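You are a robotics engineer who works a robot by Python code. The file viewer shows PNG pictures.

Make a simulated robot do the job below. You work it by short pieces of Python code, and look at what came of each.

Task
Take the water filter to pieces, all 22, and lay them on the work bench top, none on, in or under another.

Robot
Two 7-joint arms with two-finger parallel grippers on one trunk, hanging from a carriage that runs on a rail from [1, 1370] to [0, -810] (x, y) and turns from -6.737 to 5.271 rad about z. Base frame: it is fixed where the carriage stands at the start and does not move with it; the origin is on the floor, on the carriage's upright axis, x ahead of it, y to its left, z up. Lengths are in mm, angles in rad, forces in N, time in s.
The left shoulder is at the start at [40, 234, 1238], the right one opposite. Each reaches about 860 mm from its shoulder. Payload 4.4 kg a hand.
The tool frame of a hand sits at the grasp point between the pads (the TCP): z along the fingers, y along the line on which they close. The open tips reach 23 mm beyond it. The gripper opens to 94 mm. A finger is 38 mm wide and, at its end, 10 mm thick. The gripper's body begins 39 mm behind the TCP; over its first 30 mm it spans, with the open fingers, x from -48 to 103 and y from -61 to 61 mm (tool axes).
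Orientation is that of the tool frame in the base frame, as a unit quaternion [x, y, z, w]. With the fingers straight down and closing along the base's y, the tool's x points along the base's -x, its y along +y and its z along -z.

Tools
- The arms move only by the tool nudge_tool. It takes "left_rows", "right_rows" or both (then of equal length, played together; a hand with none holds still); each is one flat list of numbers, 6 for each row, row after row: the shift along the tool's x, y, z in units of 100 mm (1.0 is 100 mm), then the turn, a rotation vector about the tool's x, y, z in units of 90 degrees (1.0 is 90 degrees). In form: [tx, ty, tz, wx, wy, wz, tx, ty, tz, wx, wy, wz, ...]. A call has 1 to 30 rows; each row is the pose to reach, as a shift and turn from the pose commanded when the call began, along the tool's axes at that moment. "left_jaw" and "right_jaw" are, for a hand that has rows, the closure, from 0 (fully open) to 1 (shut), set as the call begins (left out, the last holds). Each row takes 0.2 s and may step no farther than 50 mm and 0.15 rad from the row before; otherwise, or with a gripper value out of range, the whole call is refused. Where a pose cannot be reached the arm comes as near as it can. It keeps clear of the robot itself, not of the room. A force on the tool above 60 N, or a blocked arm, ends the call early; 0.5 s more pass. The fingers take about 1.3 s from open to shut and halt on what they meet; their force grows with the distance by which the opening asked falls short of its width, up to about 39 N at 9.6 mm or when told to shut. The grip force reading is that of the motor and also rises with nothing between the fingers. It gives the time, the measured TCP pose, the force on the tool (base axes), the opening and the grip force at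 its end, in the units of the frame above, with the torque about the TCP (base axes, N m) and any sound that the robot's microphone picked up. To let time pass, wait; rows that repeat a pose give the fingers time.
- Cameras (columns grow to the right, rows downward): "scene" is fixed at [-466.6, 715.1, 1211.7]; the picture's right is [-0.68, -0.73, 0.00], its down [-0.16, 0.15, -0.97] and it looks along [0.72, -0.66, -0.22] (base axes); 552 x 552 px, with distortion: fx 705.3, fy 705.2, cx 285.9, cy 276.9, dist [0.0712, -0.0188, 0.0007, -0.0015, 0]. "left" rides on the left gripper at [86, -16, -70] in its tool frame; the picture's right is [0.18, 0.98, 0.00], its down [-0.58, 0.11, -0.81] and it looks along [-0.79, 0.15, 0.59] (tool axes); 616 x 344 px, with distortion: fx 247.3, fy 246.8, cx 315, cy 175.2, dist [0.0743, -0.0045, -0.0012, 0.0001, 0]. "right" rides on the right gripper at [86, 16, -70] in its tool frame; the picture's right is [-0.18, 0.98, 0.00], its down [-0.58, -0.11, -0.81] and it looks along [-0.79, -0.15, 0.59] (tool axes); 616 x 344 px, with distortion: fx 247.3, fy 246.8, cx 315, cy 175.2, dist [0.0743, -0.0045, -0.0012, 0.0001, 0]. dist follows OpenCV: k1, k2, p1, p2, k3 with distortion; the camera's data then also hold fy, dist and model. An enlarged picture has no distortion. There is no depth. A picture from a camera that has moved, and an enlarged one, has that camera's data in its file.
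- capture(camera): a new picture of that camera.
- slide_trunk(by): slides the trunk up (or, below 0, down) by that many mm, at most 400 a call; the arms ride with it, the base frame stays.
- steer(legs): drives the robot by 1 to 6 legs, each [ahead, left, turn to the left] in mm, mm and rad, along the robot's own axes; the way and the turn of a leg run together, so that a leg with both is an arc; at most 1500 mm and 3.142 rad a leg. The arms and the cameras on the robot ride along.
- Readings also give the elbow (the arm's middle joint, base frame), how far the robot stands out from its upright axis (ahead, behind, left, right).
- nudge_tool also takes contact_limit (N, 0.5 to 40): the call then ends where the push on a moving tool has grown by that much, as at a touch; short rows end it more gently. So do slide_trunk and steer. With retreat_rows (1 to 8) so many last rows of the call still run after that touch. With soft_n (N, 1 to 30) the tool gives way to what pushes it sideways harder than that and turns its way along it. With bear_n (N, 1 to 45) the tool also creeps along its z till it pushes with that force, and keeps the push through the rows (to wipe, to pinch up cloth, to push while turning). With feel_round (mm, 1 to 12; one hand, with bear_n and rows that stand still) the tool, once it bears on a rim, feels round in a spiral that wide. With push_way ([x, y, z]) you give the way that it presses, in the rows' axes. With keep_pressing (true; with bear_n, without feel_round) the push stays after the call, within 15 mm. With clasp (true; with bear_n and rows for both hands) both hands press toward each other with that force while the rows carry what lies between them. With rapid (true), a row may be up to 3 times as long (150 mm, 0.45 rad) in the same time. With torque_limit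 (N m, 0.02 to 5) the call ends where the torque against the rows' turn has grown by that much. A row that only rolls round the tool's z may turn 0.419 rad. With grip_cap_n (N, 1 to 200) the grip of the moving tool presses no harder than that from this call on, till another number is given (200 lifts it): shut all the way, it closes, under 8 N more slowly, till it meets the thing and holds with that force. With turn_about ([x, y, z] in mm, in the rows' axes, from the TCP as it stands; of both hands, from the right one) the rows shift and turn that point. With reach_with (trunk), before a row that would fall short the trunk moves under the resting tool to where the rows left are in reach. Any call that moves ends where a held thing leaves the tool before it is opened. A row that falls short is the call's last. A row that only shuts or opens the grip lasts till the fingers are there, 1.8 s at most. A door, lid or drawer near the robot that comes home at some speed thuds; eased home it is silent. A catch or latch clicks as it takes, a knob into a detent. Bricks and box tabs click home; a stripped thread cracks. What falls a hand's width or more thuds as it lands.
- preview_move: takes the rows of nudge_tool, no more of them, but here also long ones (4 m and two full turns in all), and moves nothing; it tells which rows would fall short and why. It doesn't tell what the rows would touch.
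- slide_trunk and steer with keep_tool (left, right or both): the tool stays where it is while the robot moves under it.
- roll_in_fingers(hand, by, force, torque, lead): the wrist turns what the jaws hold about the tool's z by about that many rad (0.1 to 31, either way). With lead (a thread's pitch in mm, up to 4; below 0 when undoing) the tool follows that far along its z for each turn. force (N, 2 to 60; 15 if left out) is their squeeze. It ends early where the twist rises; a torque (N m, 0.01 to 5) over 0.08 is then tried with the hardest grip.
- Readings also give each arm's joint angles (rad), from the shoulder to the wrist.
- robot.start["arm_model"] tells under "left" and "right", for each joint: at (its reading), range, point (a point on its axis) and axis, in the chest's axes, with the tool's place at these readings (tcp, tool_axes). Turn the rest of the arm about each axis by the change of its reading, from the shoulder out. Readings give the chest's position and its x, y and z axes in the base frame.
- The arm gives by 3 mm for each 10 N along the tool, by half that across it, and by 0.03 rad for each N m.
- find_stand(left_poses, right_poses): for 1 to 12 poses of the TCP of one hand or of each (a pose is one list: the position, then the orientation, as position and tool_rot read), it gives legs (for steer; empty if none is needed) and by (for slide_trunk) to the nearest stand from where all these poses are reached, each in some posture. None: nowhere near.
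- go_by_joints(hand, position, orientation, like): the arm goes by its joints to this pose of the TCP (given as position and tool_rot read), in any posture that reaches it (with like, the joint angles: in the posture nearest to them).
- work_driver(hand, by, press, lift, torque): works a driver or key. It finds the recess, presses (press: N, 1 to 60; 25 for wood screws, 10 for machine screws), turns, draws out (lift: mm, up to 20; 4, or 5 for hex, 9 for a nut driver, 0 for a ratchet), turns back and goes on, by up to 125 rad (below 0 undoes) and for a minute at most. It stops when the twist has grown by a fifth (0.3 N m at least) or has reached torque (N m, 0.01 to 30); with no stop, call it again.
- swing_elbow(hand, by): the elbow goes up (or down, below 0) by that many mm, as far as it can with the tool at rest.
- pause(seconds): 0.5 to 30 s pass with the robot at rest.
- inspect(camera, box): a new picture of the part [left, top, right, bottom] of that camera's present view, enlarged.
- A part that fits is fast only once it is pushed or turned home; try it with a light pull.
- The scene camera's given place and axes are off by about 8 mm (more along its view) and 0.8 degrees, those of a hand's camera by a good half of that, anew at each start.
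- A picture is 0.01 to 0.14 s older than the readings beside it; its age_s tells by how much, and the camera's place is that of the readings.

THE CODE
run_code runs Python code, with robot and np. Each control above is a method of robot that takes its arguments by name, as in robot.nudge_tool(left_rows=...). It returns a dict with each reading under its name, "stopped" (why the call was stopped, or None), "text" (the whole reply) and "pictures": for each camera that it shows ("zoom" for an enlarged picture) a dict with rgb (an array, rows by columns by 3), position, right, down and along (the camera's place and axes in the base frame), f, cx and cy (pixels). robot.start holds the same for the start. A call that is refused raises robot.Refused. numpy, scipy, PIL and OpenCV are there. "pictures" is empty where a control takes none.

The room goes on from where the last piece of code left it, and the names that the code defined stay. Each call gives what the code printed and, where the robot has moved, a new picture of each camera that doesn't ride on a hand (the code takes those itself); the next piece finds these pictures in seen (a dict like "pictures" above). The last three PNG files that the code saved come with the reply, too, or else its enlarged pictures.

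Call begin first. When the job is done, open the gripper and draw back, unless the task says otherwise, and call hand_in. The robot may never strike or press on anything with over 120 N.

Request:
begin()

```text
The code runs in /workdir/runs/start0.
time_s: 0.0
left_position: [448.7, -33.8, 1173.5]
left_tool_rot: [0.0, 1.0, 0.0, 0.0]
left_force: [0.6, -0.1, 0.6]
left_torque: [-0.02, -0.01, -0.01]
left_width: 94.1
left_finger_force: 0.1
left_joint angles: [1.429, 0.147, -1.127, 1.752, 1.501, -2.011, 1.559]
left_elbow: [412.0, 260.5, 1201.0]
right_position: [310.3, -413.8, 1172.2]
right_tool_rot: [0.0, 1.0, 0.0, 0.0]
right_force: [0.0, 0.7, 0.8]
right_torque: [-0.01, 0.0, -0.01]
right_width: 94.4
right_finger_force: 0.1
right_joint angles: [0.347, 1.789, -0.14, 2.323, 1.868, -1.587, 0.702]
right_elbow: [42.6, -602.2, 1321.7]
trunk travel left (down, up): [-375.0, 395.0]
robot x, y, heading: [1.6, 2.8, -0.004]
stands out: [500.0, 94.0, 327.0, 680.0]
chest position: [-0.4, -1.2, 1238.4]
chest axes: [[1.0, 0.0, 0.0], [0.0, 1.0, 0.0], [0.0, 0.0, 1.0]]
at 0 s; pictures: scene
```

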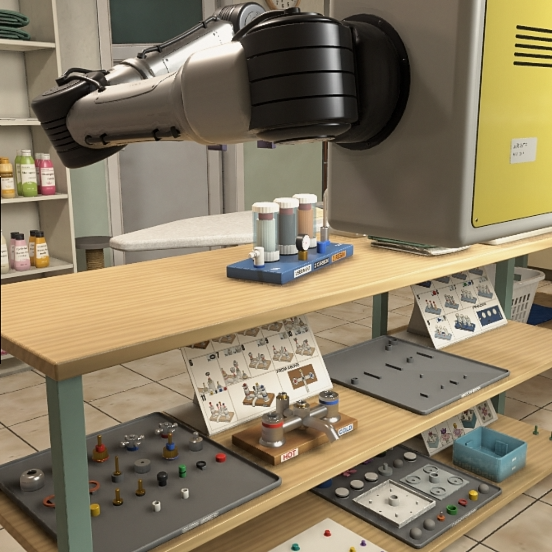

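```python
import json
from PIL import Image
print({k:v for k,v in robot.start.items() if k not in('pictures','text')})
def save(p,name):
    Image.fromarray(p['rgb']).save(name)
r=robot.inspect(camera='scene',box=[215,170,365,320]); save(r['pictures']['zoom'],'a.png')
for c in ['left','right']:
    r=robot.capture(camera=c); save(r['pictures'][c],c+'.png'); print({k:v for k,v in r['pictures'][c].items() if k!='rgb'})
```

```text
{'stopped': None, 'time_s': 0.0, 'left_position': [448.7, -33.8, 1173.5], 'left_tool_rot': [0.0, 1.0, 0.0, 0.0], 'left_force': [0.6, -0.1, 0.6], 'left_torque': [-0.02, -0.01, -0.01], 'left_width': 94.1, 'left_finger_force': 0.1, 'left_joint angles': [1.429, 0.147, -1.127, 1.752, 1.501, -2.011, 1.559], 'left_elbow': [412.0, 260.5, 1201.0], 'right_position': [310.3, -413.8, 1172.2], 'right_tool_rot': [0.0, 1.0, 0.0, 0.0], 'right_force': [0.0, 0.7, 0.8], 'right_torque': [-0.01, 0.0, -0.01], 'right_width': 94.4, 'right_finger_force': 0.1, 'right_joint angles': [0.347, 1.789, -0.14, 2.323, 1.868, -1.587, 0.702], 'right_elbow': [42.6, -602.2, 1321.7], 'trunk travel left (down, up)': [-375.0, 395.0], 'robot x, y, heading': [1.6, 2.8, -0.004], 'stands out': [500.0, 94.0, 327.0, 680.0], 'chest position': [-0.4, -1.2, 1238.4], 'chest axes': [[1.0, 0.0, 0.0], [0.0, 1.0, 0.0], [0.0, 0.0, 1.0]], 'arm_model': {'left': {'at': [1.4303, 0.14661, -1.12678, 1.75266, 1.50151, -2.0101, 1.5591], 'range': [[-1.15192, 2.96706], [-0.40143, 2.56563], [-2.56563, 2.56563], [0.03491, 2.51327], [-2.86234, 2.86234], [-2.00713, 2.00713], [-3.00197, 3.00197]], 'point': [[40.0, 161.4, 0.0], [40.0, 234.4, 0.0], [150.0, 250.8, -15.5], [412.8, 261.2, -39.2], [445.1, 166.3, 3.2], [447.5, -34.0, 97.3], [447.5, -34.0, 42.3]], 'axis': [[0.0, -1.0, 0.0], [0.1401, 0.0, 0.9901], [-0.9795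, -0.1462, 0.1386], [-0.0643, -0.425, -0.9029], [-0.0106, 0.905, -0.4252], [-0.9999, -0.0117, 0.0], [0.0, -0.0001, 1.0]], 'slides': [False, False, False, False, False, False, False], 'tcp': [447.5, -34.0, -64.7], 'tool_axes': [[-1.0, 0.0, 0.0], [0.0, 1.0, 0.0001], [0.0, 0.0001, -1.0]]}, 'right': {'at': [0.34802, 1.78826, -0.13928, 2.32234, 1.8668, -1.58598, 0.70092], 'range': [[-1.15192, 2.96706], [-0.40143, 2.56563], [-2.56563, 2.56563], [0.03491, 2.51327], [-2.86234, 2.86234], [-2.00713, 2.00713], [-3.00197, 3.00197]], 'point': [[40.0, -161.4, 0.0], [40.0, -234.3, 0.0], [31.7, -344.1, 22.8], [43.0, -601.0, 82.5], [141.8, -556.8, 93.2], [310.9, -414.0, 96.6], [310.9, -414.0, 41.6]], 'axis': [[0.0, -1.0, 0.0], [-0.94, 0.0, -0.3411], [-0.0736, -0.9765, 0.2028], [-0.1992, 0.2136, 0.9564], [0.7642, 0.6448, 0.0152], [0.6449, -0.7643, 0.0], [0.0, 0.0001, -1.0]], 'slides': [False, False, False, False, False, False, False], 'tcp': [310.9, -414.0, -65.4], 'tool_axes': [[-1.0, 0.0, 0.0], [0.0, 1.0, 0.0001], [0.0, 0.0001, -1.0]]}}}
{'position': array([ 360.8,  -50.6, 1241.8]), 'right': array([-1.833e-01,  9.831e-01, -2.000e-04]), 'down': array([0.5818, 0.1086, 0.806 ]), 'along': array([ 0.7924,  0.1475, -0.5919]), 'f': 247.3, 'cx': 315.0, 'cy': 175.2, 'fy': 246.8, 'dist': array([ 0.0743, -0.0045, -0.0012,  0.0001,  0.    ]), 'model': 'radial', 'age_s': 0.116}
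{'position': array([ 222.6, -396.7, 1241.4]), 'right': array([1.841e-01, 9.829e-01, 4.000e-04]), 'down': array([ 0.5807, -0.1091,  0.8068]), 'along': array([ 0.7931, -0.1483, -0.5908]), 'f': 247.3, 'cx': 315.0, 'cy': 175.2, 'fy': 246.8, 'dist': array([ 0.0743, -0.0045, -0.0012,  0.0001,  0.    ]), 'model': 'radial', 'age_s': 0.129}
at 0 s; pictures: a.png, left.png, right.png
```

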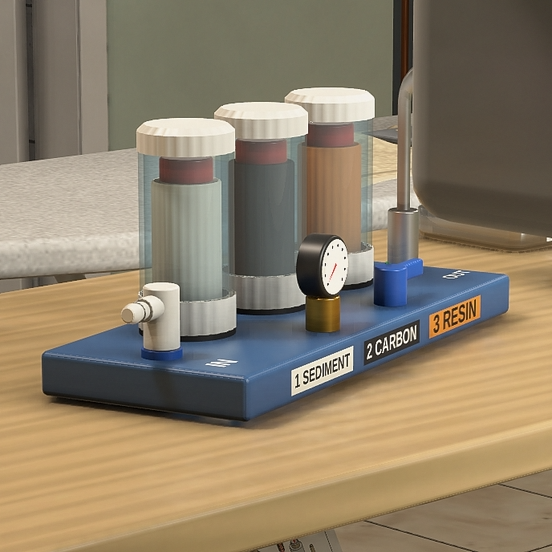

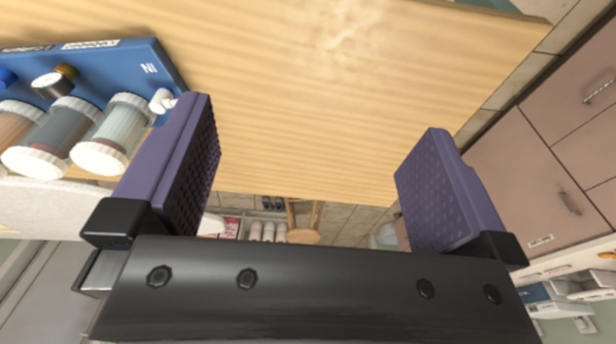

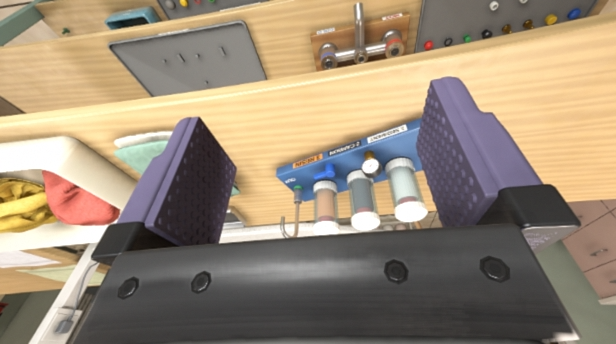

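```python
r=robot.inspect(camera='scene',box=[405,255,515,365]); save(r['pictures']['zoom'],'a.png')
r=robot.inspect(camera='scene',box=[310,300,520,430]); save(r['pictures']['zoom'],'b.png')
r=robot.inspect(camera='right',box=[260,110,440,250]); save(r['pictures']['zoom'],'c.png')
print({k:v for k,v in r['pictures']['zoom'].items() if k!='rgb'}, r['pictures']['zoom']['rgb'].shape)
```

```text
{'position': array([ 222.6, -396.7, 1241.4]), 'right': array([1.841e-01, 9.829e-01, 4.000e-04]), 'down': array([ 0.5807, -0.1091,  0.8068]), 'along': array([ 0.7931, -0.1483, -0.5908]), 'f': 615.4, 'cx': 223.4, 'cy': 161.2, 'age_s': 0.129} (346, 616, 3)
at 0 s; pictures: a.png, b.png, c.png
```

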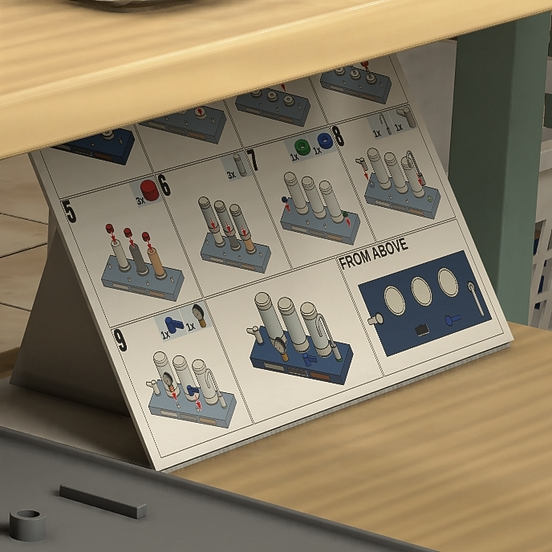

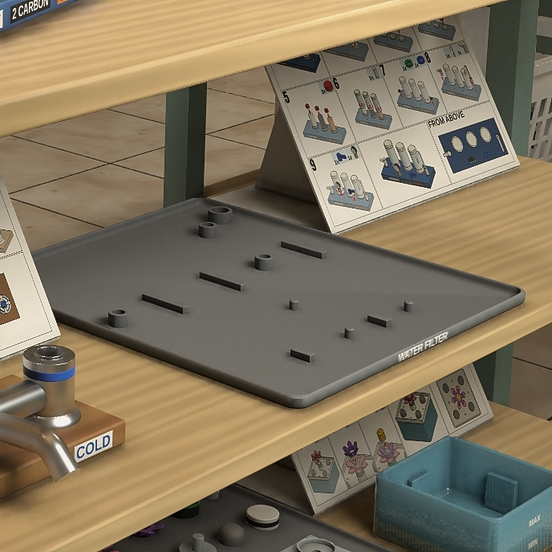

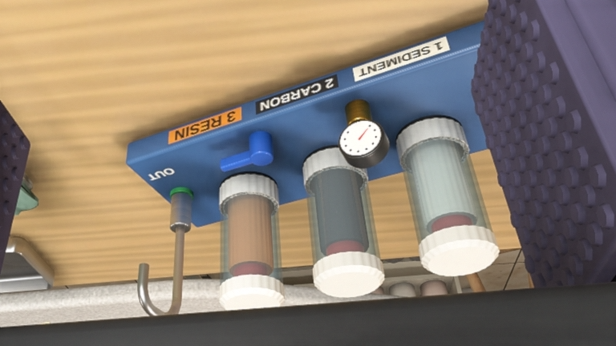

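```python
r=robot.inspect(camera='scene',box=[408,262,468,322]); save(r['pictures']['zoom'],'a.png')
r=robot.inspect(camera='scene',box=[445,258,505,318]); save(r['pictures']['zoom'],'b.png')
r=robot.inspect(camera='scene',box=[420,292,510,352]); save(r['pictures']['zoom'],'c.png')
```

```text
at 0 s; pictures: a.png, b.png, c.png
```

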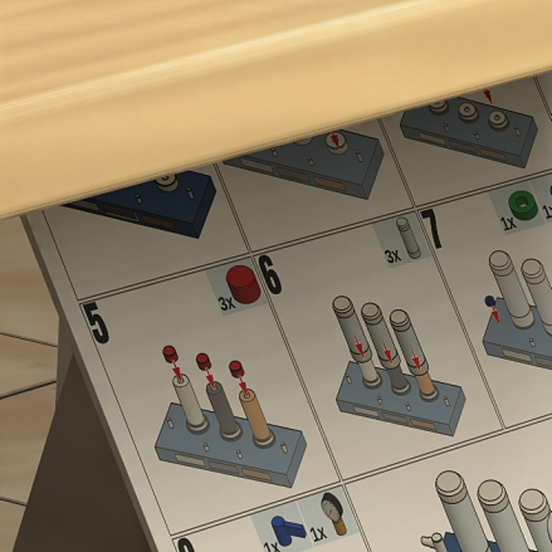

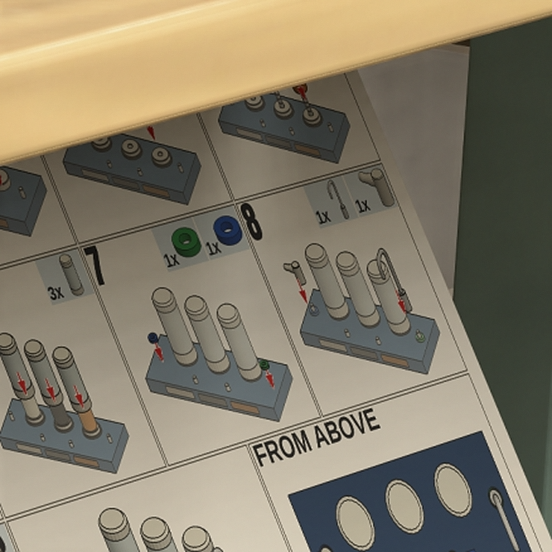

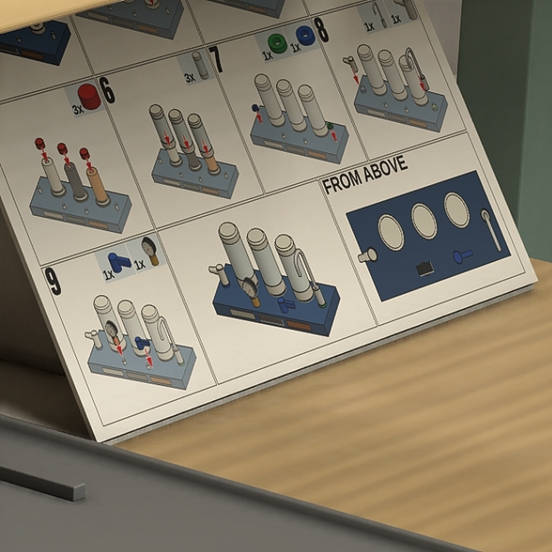

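```python
import cv2
from scipy.spatial.transform import Rotation as Rot
np.set_printoptions(precision=2,suppress=True,linewidth=160)
def ray(p,u,v):
    fx=p['f'];fy=p.get('fy',fx)
    if 'dist' in p and p['dist'] is not None:
        K=np.array([[fx,0,p['cx']],[0,fy,p['cy']],[0,0,1.]])
        x,y=cv2.undistortPoints(np.array([[[u,v]]],float),K,np.array(p['dist'],float))[0,0]
    else: x,y=(u-p['cx'])/fx,(v-p['cy'])/fy
    d=np.array(p['along'])+x*np.array(p['right'])+y*np.array(p['down'])
    return np.array(p['position'],float),d/np.linalg.norm(d)
def proj(p,X):
    X=np.atleast_2d(np.array(X,float))-p['position']
    c=np.stack([X@p['right'],X@p['down'],X@p['along']],1)
    fx=p['f'];fy=p.get('fy',fx)
    K=np.array([[fx,0,p['cx']],[0,fy,p['cy']],[0,0,1.]])
    d=np.array(p['dist'],float) if p.get('dist') is not None else np.zeros(5)
    return cv2.projectPoints(c,np.zeros(3),np.zeros(3),K,d)[0][:,0]
def onz(p,u,v,z):
    o,d=ray(p,u,v); return o+d*(z-o[2])/d[2]
def tri(obs):
    A=np.zeros((3,3));b=np.zeros(3);rs=[]
    for p,u,v in obs:
        o,d=ray(p,u,v);M=np.eye(3)-np.outer(d,d);A+=M;b+=M@o;rs.append((o,M))
    X=np.linalg.solve(A,b)
    return X,np.array([np.linalg.norm(M@(X-o)) for o,M in rs])
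def cap(c): return robot.capture(camera=c)['pictures'][c]
def zoom(c,box): return robot.inspect(camera=c,box=[int(b) for b in box])['pictures']['zoom']
zs=zoom('scene',[215,170,365,320]); zr=zoom('right',[260,110,440,250]); L0=cap('left'); R0=cap('right'); S0=cap('scene')
print('cap1',tri([(zs,186,125),(zr,459,257),(L0,98,160)]))
print('cap2',tri([(zs,261,109),(zr,349,280),(L0,34,165)]))
print('cap3',tri([(zs,330,95),(zr,252,298)]))
print('gauge',tri([(zs,333,267),(zr,360,139),(L0,46,80)]))
print('corner out front top',tri([(zs,508,277),(zr,128,163)]))
print('corner in front top',tri([(zs,247,379),(L0,152,42)]))
print('bench corner', tri([(S0,55,364),(L0,550,26)]))
```

```text
cap1 (array([ 683.58, -292.31, 1019.81]), array([6.33, 3.87, 3.76]))
cap2 (array([ 711.47, -377.73, 1019.49]), array([6.87, 4.34, 4.3 ]))
cap3 (array([ 736.7 , -464.53, 1020.82]), array([6.4, 6.4]))
gauge (array([ 627.78, -358.5 ,  936.78]), array([3.54, 3.76, 1.58]))
corner out front top (array([ 674.68, -571.41,  898.92]), array([4.19, 4.19]))
corner in front top (array([ 566.28, -229.6 ,  901.02]), array([0.9, 0.9]))
bench corner (array([472.51, 298.12, 861.21]), array([0.7, 0.7]))
at 0 s; pictures: 011_zoom.png, 012_zoom.png
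```

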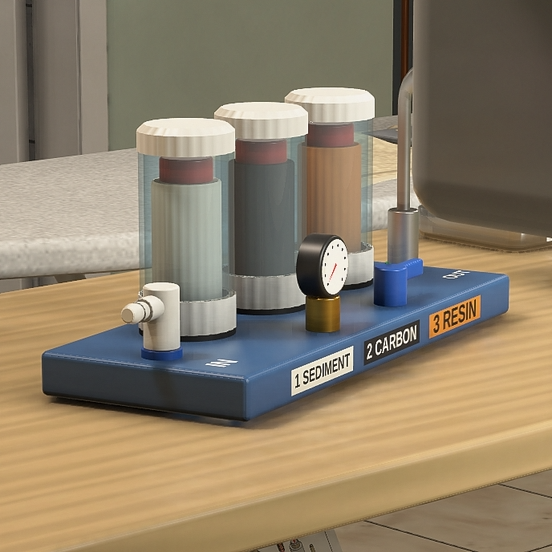

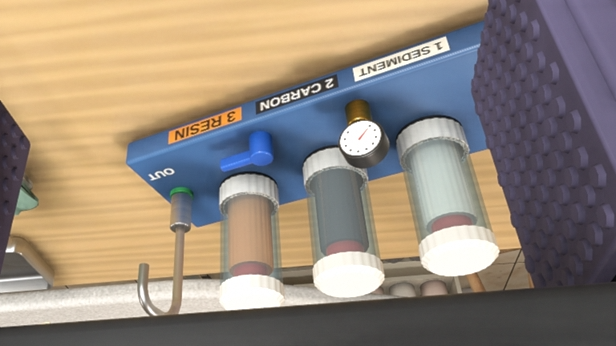

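```python
ST=dict(robot.start)
def upd(r):
    for k,v in r.items():
        if k not in('pictures',): ST[k]=v
    return r
def P(h): return np.array(ST[h+'_position'],float)
def RR(h): return Rot.from_quat(ST[h+'_tool_rot'])
def F(h): return np.array(ST[h+'_force'],float)
def show(h,r=None):
    s=ST
    print(h,'t',s['time_s'],'p',P(h),'rpy',ypr(RR(h)),'F',F(h),'T',np.array(s[h+'_torque']),'w',s[h+'_width'],'g',s[h+'_finger_force'],'stop',s.get('stopped'))
RD=Rot.from_quat([0,1,0,0])
def ori(yaw=0,pitch=0,roll=0):
    # yaw about base z; pitch>0 tips the fingers toward heading (+x at yaw 0); roll about heading axis
    return Rot.from_euler('z',yaw,degrees=True)*Rot.from_euler('y',-pitch,degrees=True)*Rot.from_euler('x',roll,degrees=True)*RD
def ypr(R):
    e=(R*RD.inv()).as_euler('ZYX',degrees=True); return np.array([e[0],-e[1],e[2]]).round(1)
def mkrows(h,wps,step=45,rstep=0.13):
    p0,R0=P(h),RR(h); pc,Rc=p0,R0; rows=[]
    for p,R in wps:
        p=pc if p is None else np.array(p,float); R=Rc if R is None else R
        dv=(Rc.inv()*R).as_rotvec()
        n=max(1,int(np.ceil(max(np.linalg.norm(p-pc)/step,np.linalg.norm(dv)/rstep)-1e-9)))
        for i in range(1,n+1):
            pi=pc+(p-pc)*i/n; Ri=Rc*Rot.from_rotvec(dv*i/n)
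            rows.append(list(R0.inv().apply(pi-p0)/100)+list((R0.inv()*Ri).as_rotvec()/(np.pi/2)))
        pc,Rc=p,R
    return rows
def flat(rows): return [float(x) for r in rows for x in r]
def prev(h,wps):
    r=robot.preview_move(**{h+'_rows':flat(mkrows(h,wps,step=150,rstep=0.5))}); print(r['text'][:900]); return r
def go(h,p=None,R=None,step=45,rstep=0.13,jaw=None,q=False,**kw):
    while True:
        rows=mkrows(h,[(p,R)],step,rstep); more=len(rows)>30; rows=rows[:30]
        a={h+'_rows':flat(rows)}
        if jaw is not None: a[h+'_jaw']=float(jaw)
        r=upd(robot.nudge_tool(**a,**kw))
        if not more or r['stopped']: break
    if not q or r['stopped']: show(h)
    return r
for name,p,pts in [('R',R0,[(0,118),(200,92),(410,55),(600,28),(600,200),(240,226),(440,215)]),('L',L0,[(550,24),(420,0),(230,192),(390,205),(455,138)]),('S',S0,[(55,364),(2,332),(2,283),(250,243),(300,318),(550,247)])]:
    for u,v in pts: print(name,(u,v),onz(p,u,v,865))
print(tri([(S0,320,378),(R0,267,80)]))
```

```text
R (0, 118) [  448.71 -1024.35   865.  ]
R (200, 92) [ 450.46 -642.37  865.  ]
R (410, 55) [ 449.73 -291.93  865.  ]
R (600, 28) [468.52 -51.16 865.  ]
R (600, 200) [987.09 255.27 865.  ]
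R (240, 226) [ 978.78 -808.18  865.  ]
R (440, 215) [1016.85 -135.03  865.  ]
L (550, 24) [468.82 291.49 865.  ]
L (420, 0) [467.96 105.9  865.  ]
L (230, 192) [ 987.87 -176.94  865.  ]
L (390, 205) [974.79 296.66 865.  ]
L (455, 138) [682.11 307.41 865.  ]
S (55, 364) [463.92 302.47 865.  ]
S (2, 332) [668.59 295.96 865.  ]
S (2, 283) [1015.51  158.78  865.  ]
S (250, 243) [1033.63 -536.56  865.  ]
S (300, 318) [ 394.45 -115.92  865.  ]
S (550, 247) [  434.01 -1088.99   865.  ]
(array([ 721.75, -599.83,  513.37]), array([69.77, 69.77]))
at 0 s; pictures: none, as the robot has not moved
```

```python
def onx(p,u,v,x):
    o,d=ray(p,u,v); return o+d*(x-o[0])/d[0]
print(onx(S0,400,435,460),onx(S0,550,357,460))
for z in (560,580,600): print(onz(S0,437,348,z),onz(S0,507,323,z),onz(S0,425,415,z),onz(R0,245,21,z))
```

```text
[ 460.   -499.71  497.05] [  460.   -1196.15   521.16]
[ 661.95 -922.63  560.  ] [  659.98 -1298.29   560.  ] [ 404.12 -514.33  560.  ] [ 470.17 -618.93  560.  ]
[ 627.32 -872.37  580.  ] [  625.41 -1236.5    580.  ] [ 377.4 -476.6  580. ] [ 462.9  -612.41  580.  ]
[ 592.68 -822.11  600.  ] [  590.83 -1174.71   600.  ] [ 350.67 -438.87  600.  ] [ 455.64 -605.88  600.  ]
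at 0 s; pictures: none, as the robot has not moved
```

```python
r=prev('right',[((280,-750,1000),ori(-40,15)),((280,-800,800),ori(-45,25))])
```

```text
every row is in reach
at 0 s; pictures: scene
```

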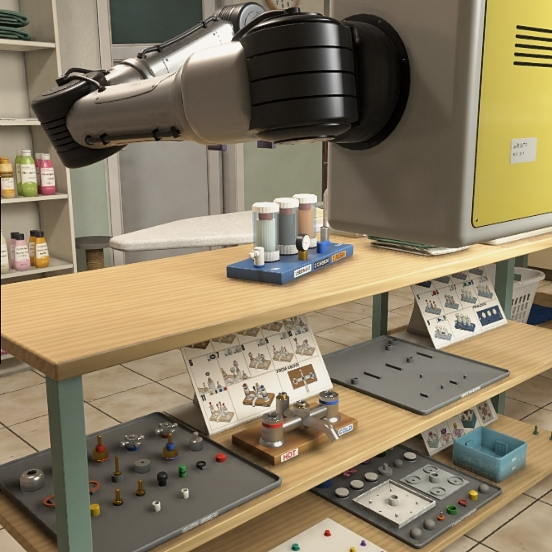

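```python
go('right',(280,-750,1000),ori(-40,15)); R1=cap('right'); save(R1,'a.png')
go('right',(280,-800,800),ori(-45,25)); R2=cap('right'); save(R2,'b.png')
```

```text
right t 2.5 p [ 281.9 -750.1 1001.8] rpy [-39.9  15.1  -0. ] F [-1.5  0.  -0.2] T [-0.01  0.   -0.01] w 94.4 g 0.0 stop None
right t 4.0 p [ 278.8 -799.5  799.5] rpy [-45.   24.8   0. ] F [ 0.3 -0.7 -0.3] T [-0.01 -0.02 -0.01] w 94.4 g 0.0 stop None
at 4 s; pictures: scene, a.png, b.png
```

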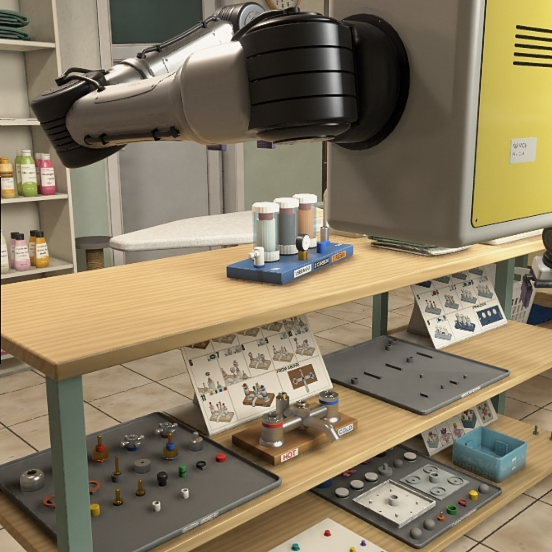

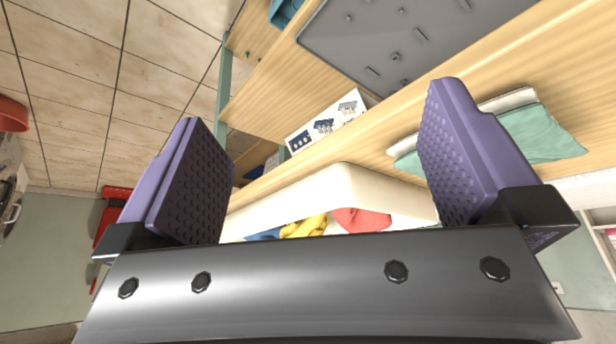

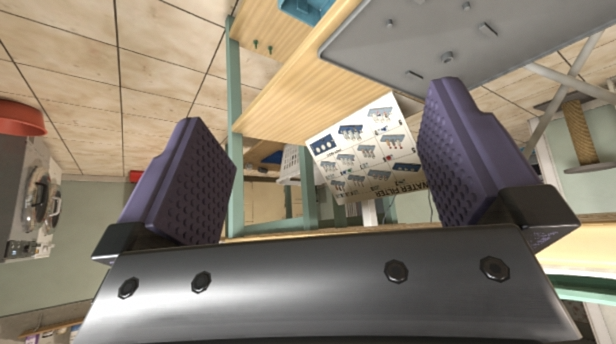

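```python
def saveu(p,name,s=1):
    im=Image.fromarray(p['rgb'][::-1,::-1])
    if s!=1: im=im.resize((int(im.width*s),int(im.height*s)),Image.LANCZOS)
    im.save(name)
saveu(zoom('right',[295,85,440,210]),'a.png',2)
saveu(zoom('right',[360,140,435,195]),'b.png',2)
saveu(zoom('right',[315,155,390,210]),'c.png',2)
```

```text
at 4 s; pictures: a.png, b.png, c.png
```

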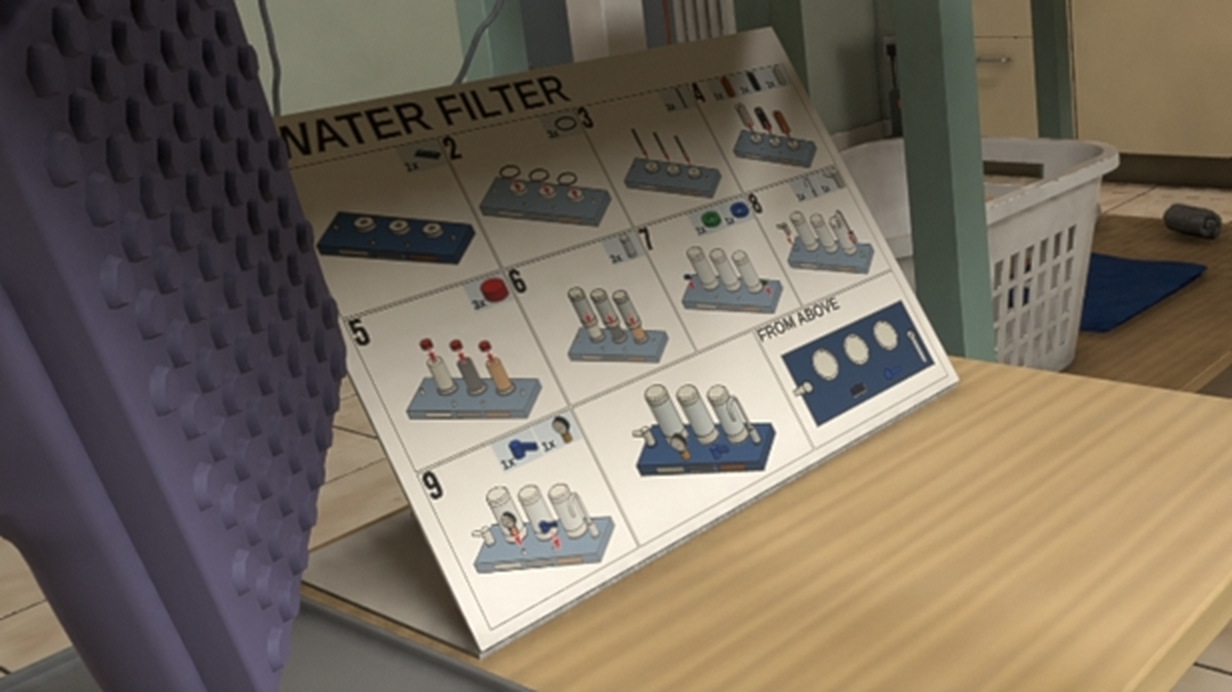

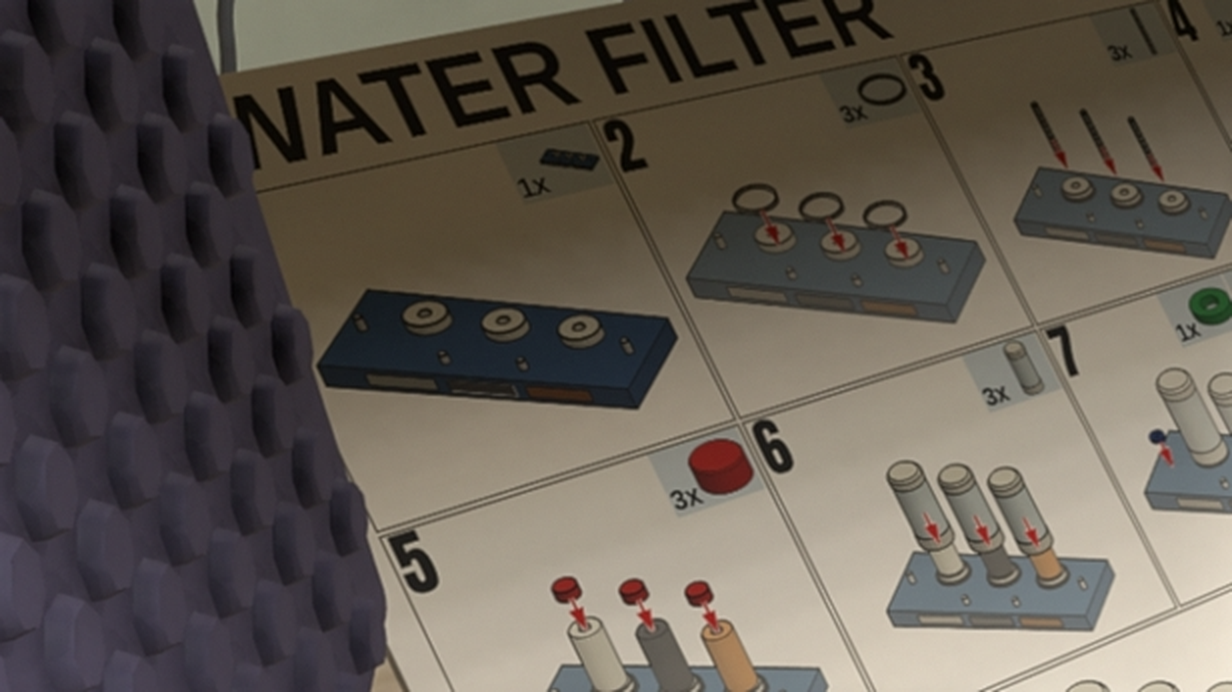

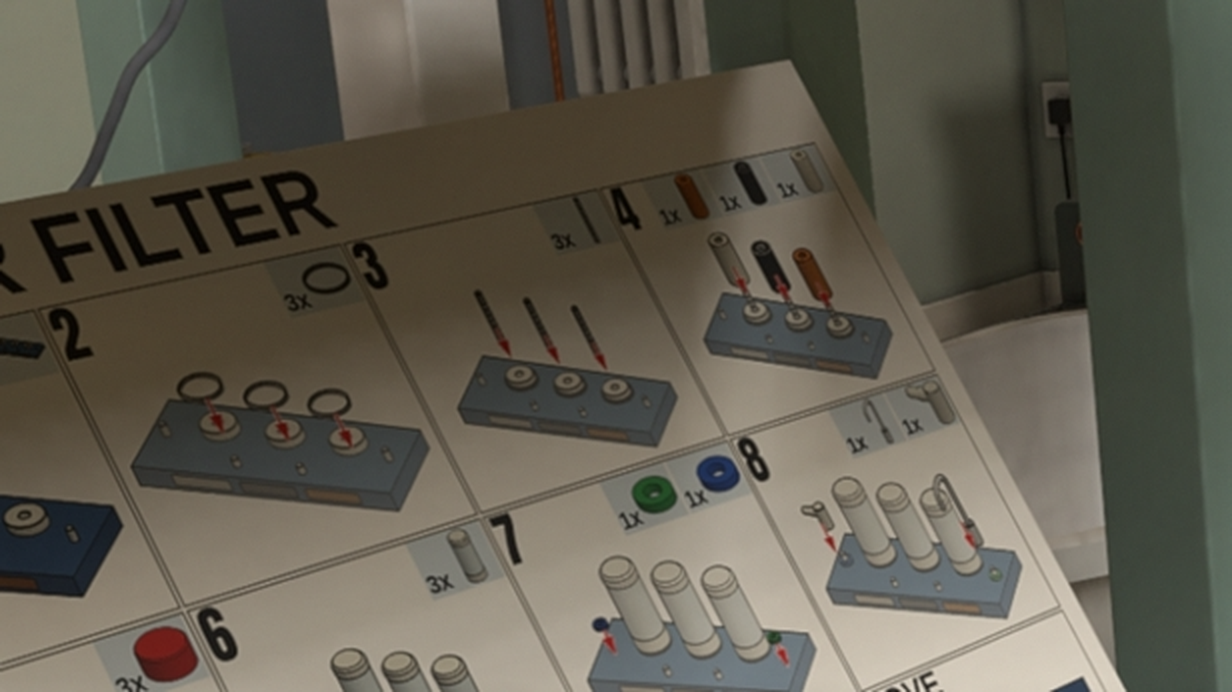

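```python
go('right',(280,-750,1000),ori(-30,15),q=True)
go('right',(350,-450,1172),ori(0,0))
go('left',(420,120,1173),ori(0,0))
r=upd(robot.steer(legs=[[0,-330,0]])); print(r['text'])
saveu(cap('left'),'a.png',1.5); saveu(cap('right'),'b.png',1.5)
```

```text
right t 8.0 p [ 347.1 -450.8 1171.9] rpy [ 0.1  0.1 -0.2] F [-0.3  0.4 -0.5] T [ 0.   -0.01 -0.02] w 94.4 g 0.0 stop None
left t 9.3 p [ 418.   119.5 1173.2] rpy [-0.1  0.1 -0.1] F [0.5 0.6 0.1] T [ 0.01  0.   -0.01] w 94.1 g 0.1 stop None
time_s: 11.8
left_position: [418.9, -212.0, 1174.1]
left_tool_rot: [0.0, 1.0, 0.0, 0.0]
left_force: [0.2, -0.3, -0.6]
left_torque: [0.0, 0.01, -0.02]
left_width: 94.1
left_finger_force: 0.0
left_joint angles: [1.677, 0.644, -1.4, 2.094, 1.763, -1.73, 1.471]
left_elbow: [358.2, 104.9, 1275.4]
right_position: [349.4, -781.8, 1171.9]
right_tool_rot: [-0.002, 1.0, -0.002, 0.001]
right_force: [-0.3, 0.2, 0.3]
right_torque: [-0.03, 0.0, 0.0]
right_width: 94.4
right_finger_force: 0.0
right_joint angles: [0.489, 1.492, -0.136, 2.159, 1.709, -1.904, 0.632]
right_elbow: [86.4, -938.7, 1222.6]
trunk travel left (down, up): [-376.0, 394.0]
robot x, y, heading: [-4.2, -330.2, -0.001]
stands out: [466.0, 94.0, 505.0, 681.0]
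chest position: [0.3, -332.7, 1239.1]
chest axes: [[1.0, -0.0001, 0.0], [0.0001, 1.0, -0.0002], [0.0, 0.0002, 1.0]]
at 12 s; pictures: scene, a.png, b.png
```

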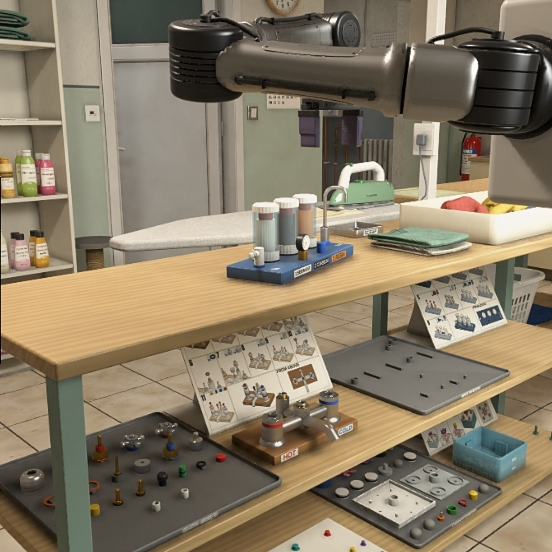

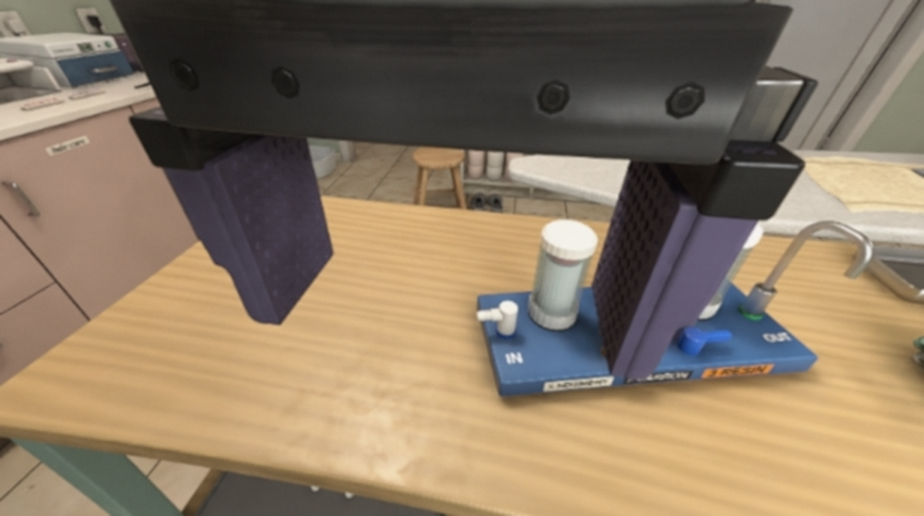

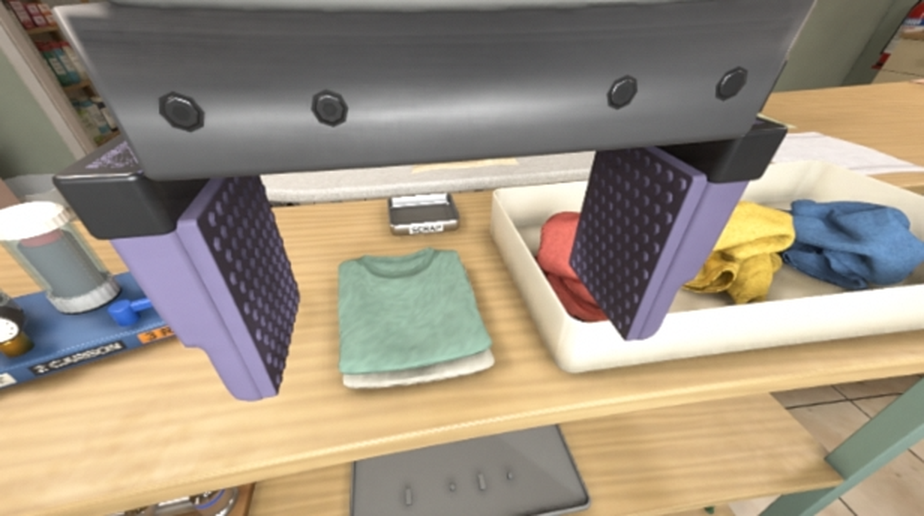

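```python
CAMP={'left':np.array([86,-16,-70.]),'right':np.array([86,16,-70.])}
CAMA={'left':np.array([-0.7924,0.1475,0.5919]),'right':np.array([-0.7924,-0.1475,0.5919])}
def lookpose(h,tgt,d,yaw,pitch,roll=0):
    R=ori(yaw,pitch,roll)
    a=np.array([-0.68,-0.13 if h=='right' else 0.13,0.72]); a/=np.linalg.norm(a)
    return np.array(tgt,float)-R.apply(a)*d-R.apply(CAMP[h]),R
T0=np.array([660,-400,900.])
VW=[(330,0,0),(330,40,0),(330,-30,0),(300,17,-25),(330,70,-10),(300,-20,-25),(330,17,25)]
for v in VW:
    p,R=lookpose('right',T0,*v); print(v,p)
r=prev('right',[lookpose('right',T0,*v) for v in VW])
```

```text
(330, 0, 0) [ 521.34 -373.05 1067.87]
(330, 40, 0) [ 536.46 -468.48 1067.87]
(330, -30, 0) [ 553.39 -307.33 1067.87]
(300, 17, -25) [ 609.89 -391.22 1082.51]
(330, 70, -10) [ 597.94 -491.71 1089.4 ]
(300, -20, -25) [ 625.27 -362.83 1082.51]
(330, 17, 25) [ 464.1  -431.71  993.55]
every row is in reach
at 12 s; pictures: scene
```

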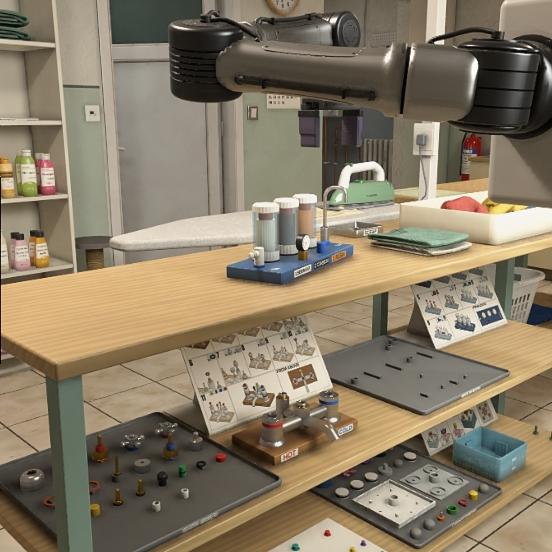

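```python
go('left',(400,30,1174),ori(0,0),q=True)
VR=[]
def grab(h,box=None):
    d={'full':cap(h),'p':P(h),'R':RR(h)}
    d['z']=zoom(h,box or [185,45,445,225]); return d
for v in VW:
    go('right',*lookpose('right',T0,*v),q=True); upd(robot.pause(seconds=0.5))
    VR.append(grab('right'))
def sheet(ps,name,cols=2,flip=True,s=1):
    ims=[p['rgb'][::-1,::-1] if flip else p['rgb'] for p in ps]
    H=max(i.shape[0] for i in ims);W=max(i.shape[1] for i in ims)
    out=np.zeros((H*((len(ims)+cols-1)//cols),W*cols,3),np.uint8)
    for k,i in enumerate(ims): out[k//cols*H:k//cols*H+i.shape[0],k%cols*W:k%cols*W+i.shape[1]]=i
    im=Image.fromarray(out)
    if s!=1: im=im.resize((int(im.width*s),int(im.height*s)),Image.LANCZOS)
    im.save(name)
sheet([v['z'] for v in VR],'a.png'); show('right')
```

```text
right t 33.4 p [ 466.3 -432.   993.3] rpy [16.9 25.2  0.2] F [-0.2 -0.2 -0.5] T [-0.01  0.04 -0.03] w 94.4 g 0.1 stop None
at 33 s; pictures: scene, a.png
```

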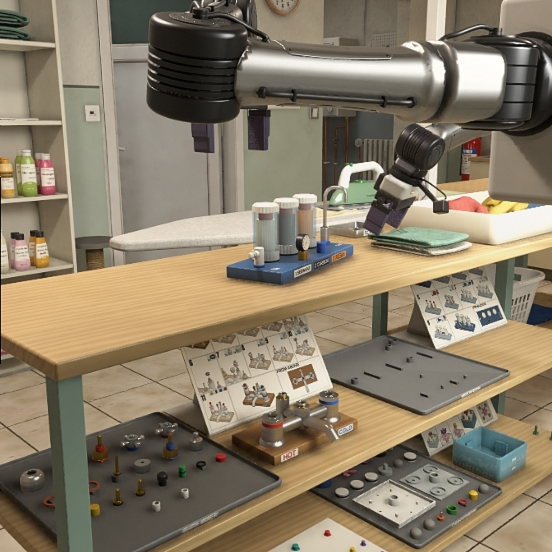

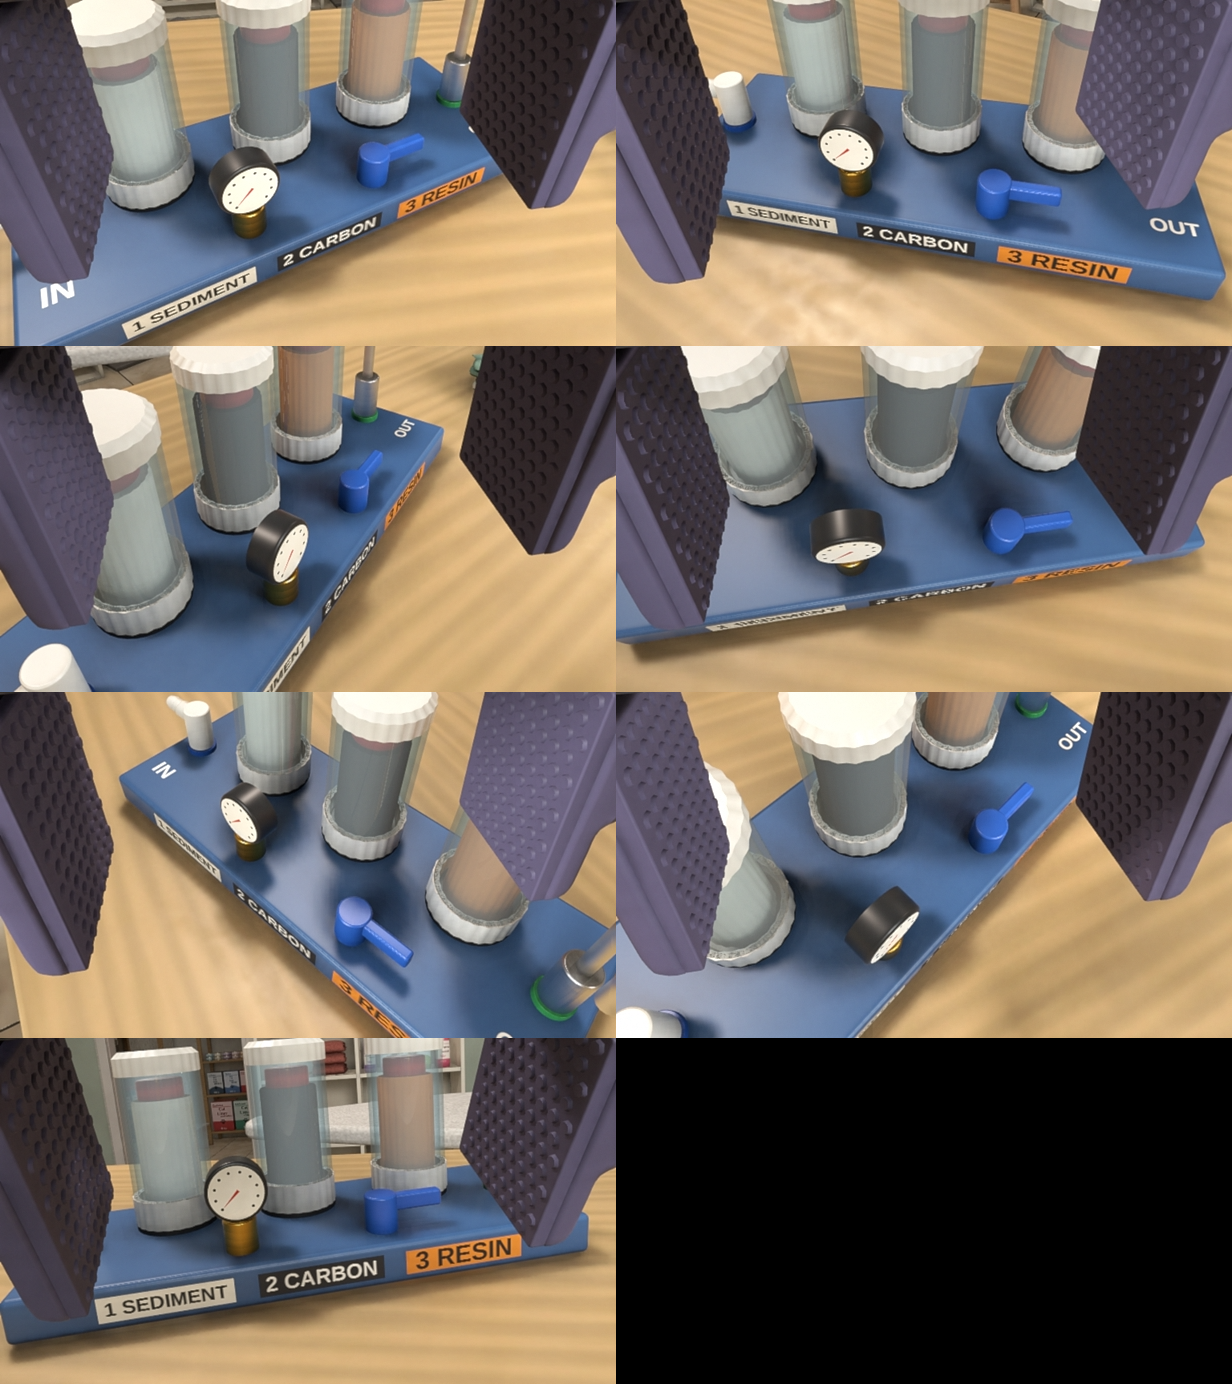

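```python
def sp(V,k,x,y,cols=2):
    p=V[k]['z']; H,W=p['rgb'].shape[:2]
    return (p,W-1-(x-k%cols*W),H-1-(y-k//cols*H))
pts={'oTL':[(0,401,203),(1,999,247),(6,406,1252)],'oTR':[(0,484,168),(1,1131,268),(6,521,1235)],'oBL':[(0,398,218),(1,997,264),(6,408,1274)],
'wTL':[(0,121,325),(1,727,201),(6,96,1298)],'wBR':[(0,257,283),(1,837,234),(6,236,1302)],
'dial':[(0,250,190),(1,846,150),(2,290,553),(3,847,553),(4,238,820),(6,236,1193)],
'U':[(1,1175,228),(2,404,428),(5,1072,737)],'IN':[(0,57,293),(4,163,770)],
'lev':[(0,374,151),(1,994,180),(2,353,478),(3,1004,521),(4,354,911),(5,991,823)],
'cap1':[(2,117,408),(6,157,1049)],'elb':[(1,728,78),(2,48,662),(4,197,708)]}
for k,o in pts.items(): print(k,*tri([sp(VR,*a) for a in o]))
```

```text
oTL [ 640.74 -459.44  884.53] [0.81 0.49 0.75]
oTR [ 664.53 -533.36  883.11] [0.93 1.25 0.42]
oBL [ 640.11 -459.67  869.43] [0.39 0.32 0.13]
wTL [ 586.83 -282.97  884.75] [0.62 0.42 0.37]
wBR [ 608.89 -357.18  869.29] [0.74 0.81 0.25]
dial [ 627.74 -359.31  931.32] [0.32 0.72 1.7  1.3  1.32 0.86]
U [ 700.43 -550.16  892.47] [0.49 1.07 1.49]
IN [ 609.55 -246.26  888.05] [0.43 0.43]
lev [ 662.99 -444.66  915.85] [0.65 0.44 1.8  2.86 1.32 0.62]
cap1 [ 675.35 -302.53 1022.9 ] [3.99 3.99]
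elb [ 647.59 -238.85  934.29] [1.78 0.4  1.55]
at 33 s; pictures: none, as the robot has not moved
```

```python
go('right',(400,-600,1150),ori(0,0),q=True)
VWL=[(340,0,0),(340,-35,0),(340,35,0),(310,10,-25),(340,-55,-5),(310,-25,-20),(340,10,25)]
T1=np.array([650,-370,900.])
for v in VWL: print(v,lookpose('left',T1,*v)[0])
r=prev('left',[lookpose('left',T1,*v) for v in VWL])
```

```text
(340, 0, 0) [ 504.53 -398.25 1075.08]
(340, -35, 0) [ 514.64 -309.71 1075.08]
(340, 35, 0) [ 547.05 -476.58 1075.08]
(310, 10, -25) [ 606.49 -402.39 1091.92]
(340, -55, -5) [ 552.49 -280.   1087.09]
(310, -25, -20) [ 580.79 -364.59 1086.97]
(340, 10, 25) [ 452.2  -433.56  997.2 ]
every row is in reach
at 35 s; pictures: scene
```

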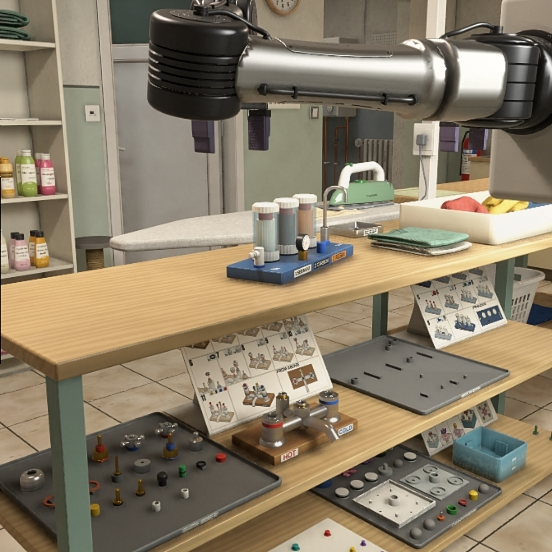

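```python
go('right',(380,-760,1170),ori(0,0),q=True)
VL=[]
for v in VWL:
    go('left',*lookpose('left',T1,*v),q=True); upd(robot.pause(seconds=0.5))
    VL.append(grab('left'))
sheet([v['z'] for v in VL],'a.png'); show('left')
```

```text
left t 55.0 p [ 452.  -432.5  996. ] rpy [ 9.9 24.8 -0.3] F [0.9 0.3 0.9] T [ 0.02 -0.01  0.  ] w 94.1 g 0.0 stop None
at 55 s; pictures: scene, a.png
```

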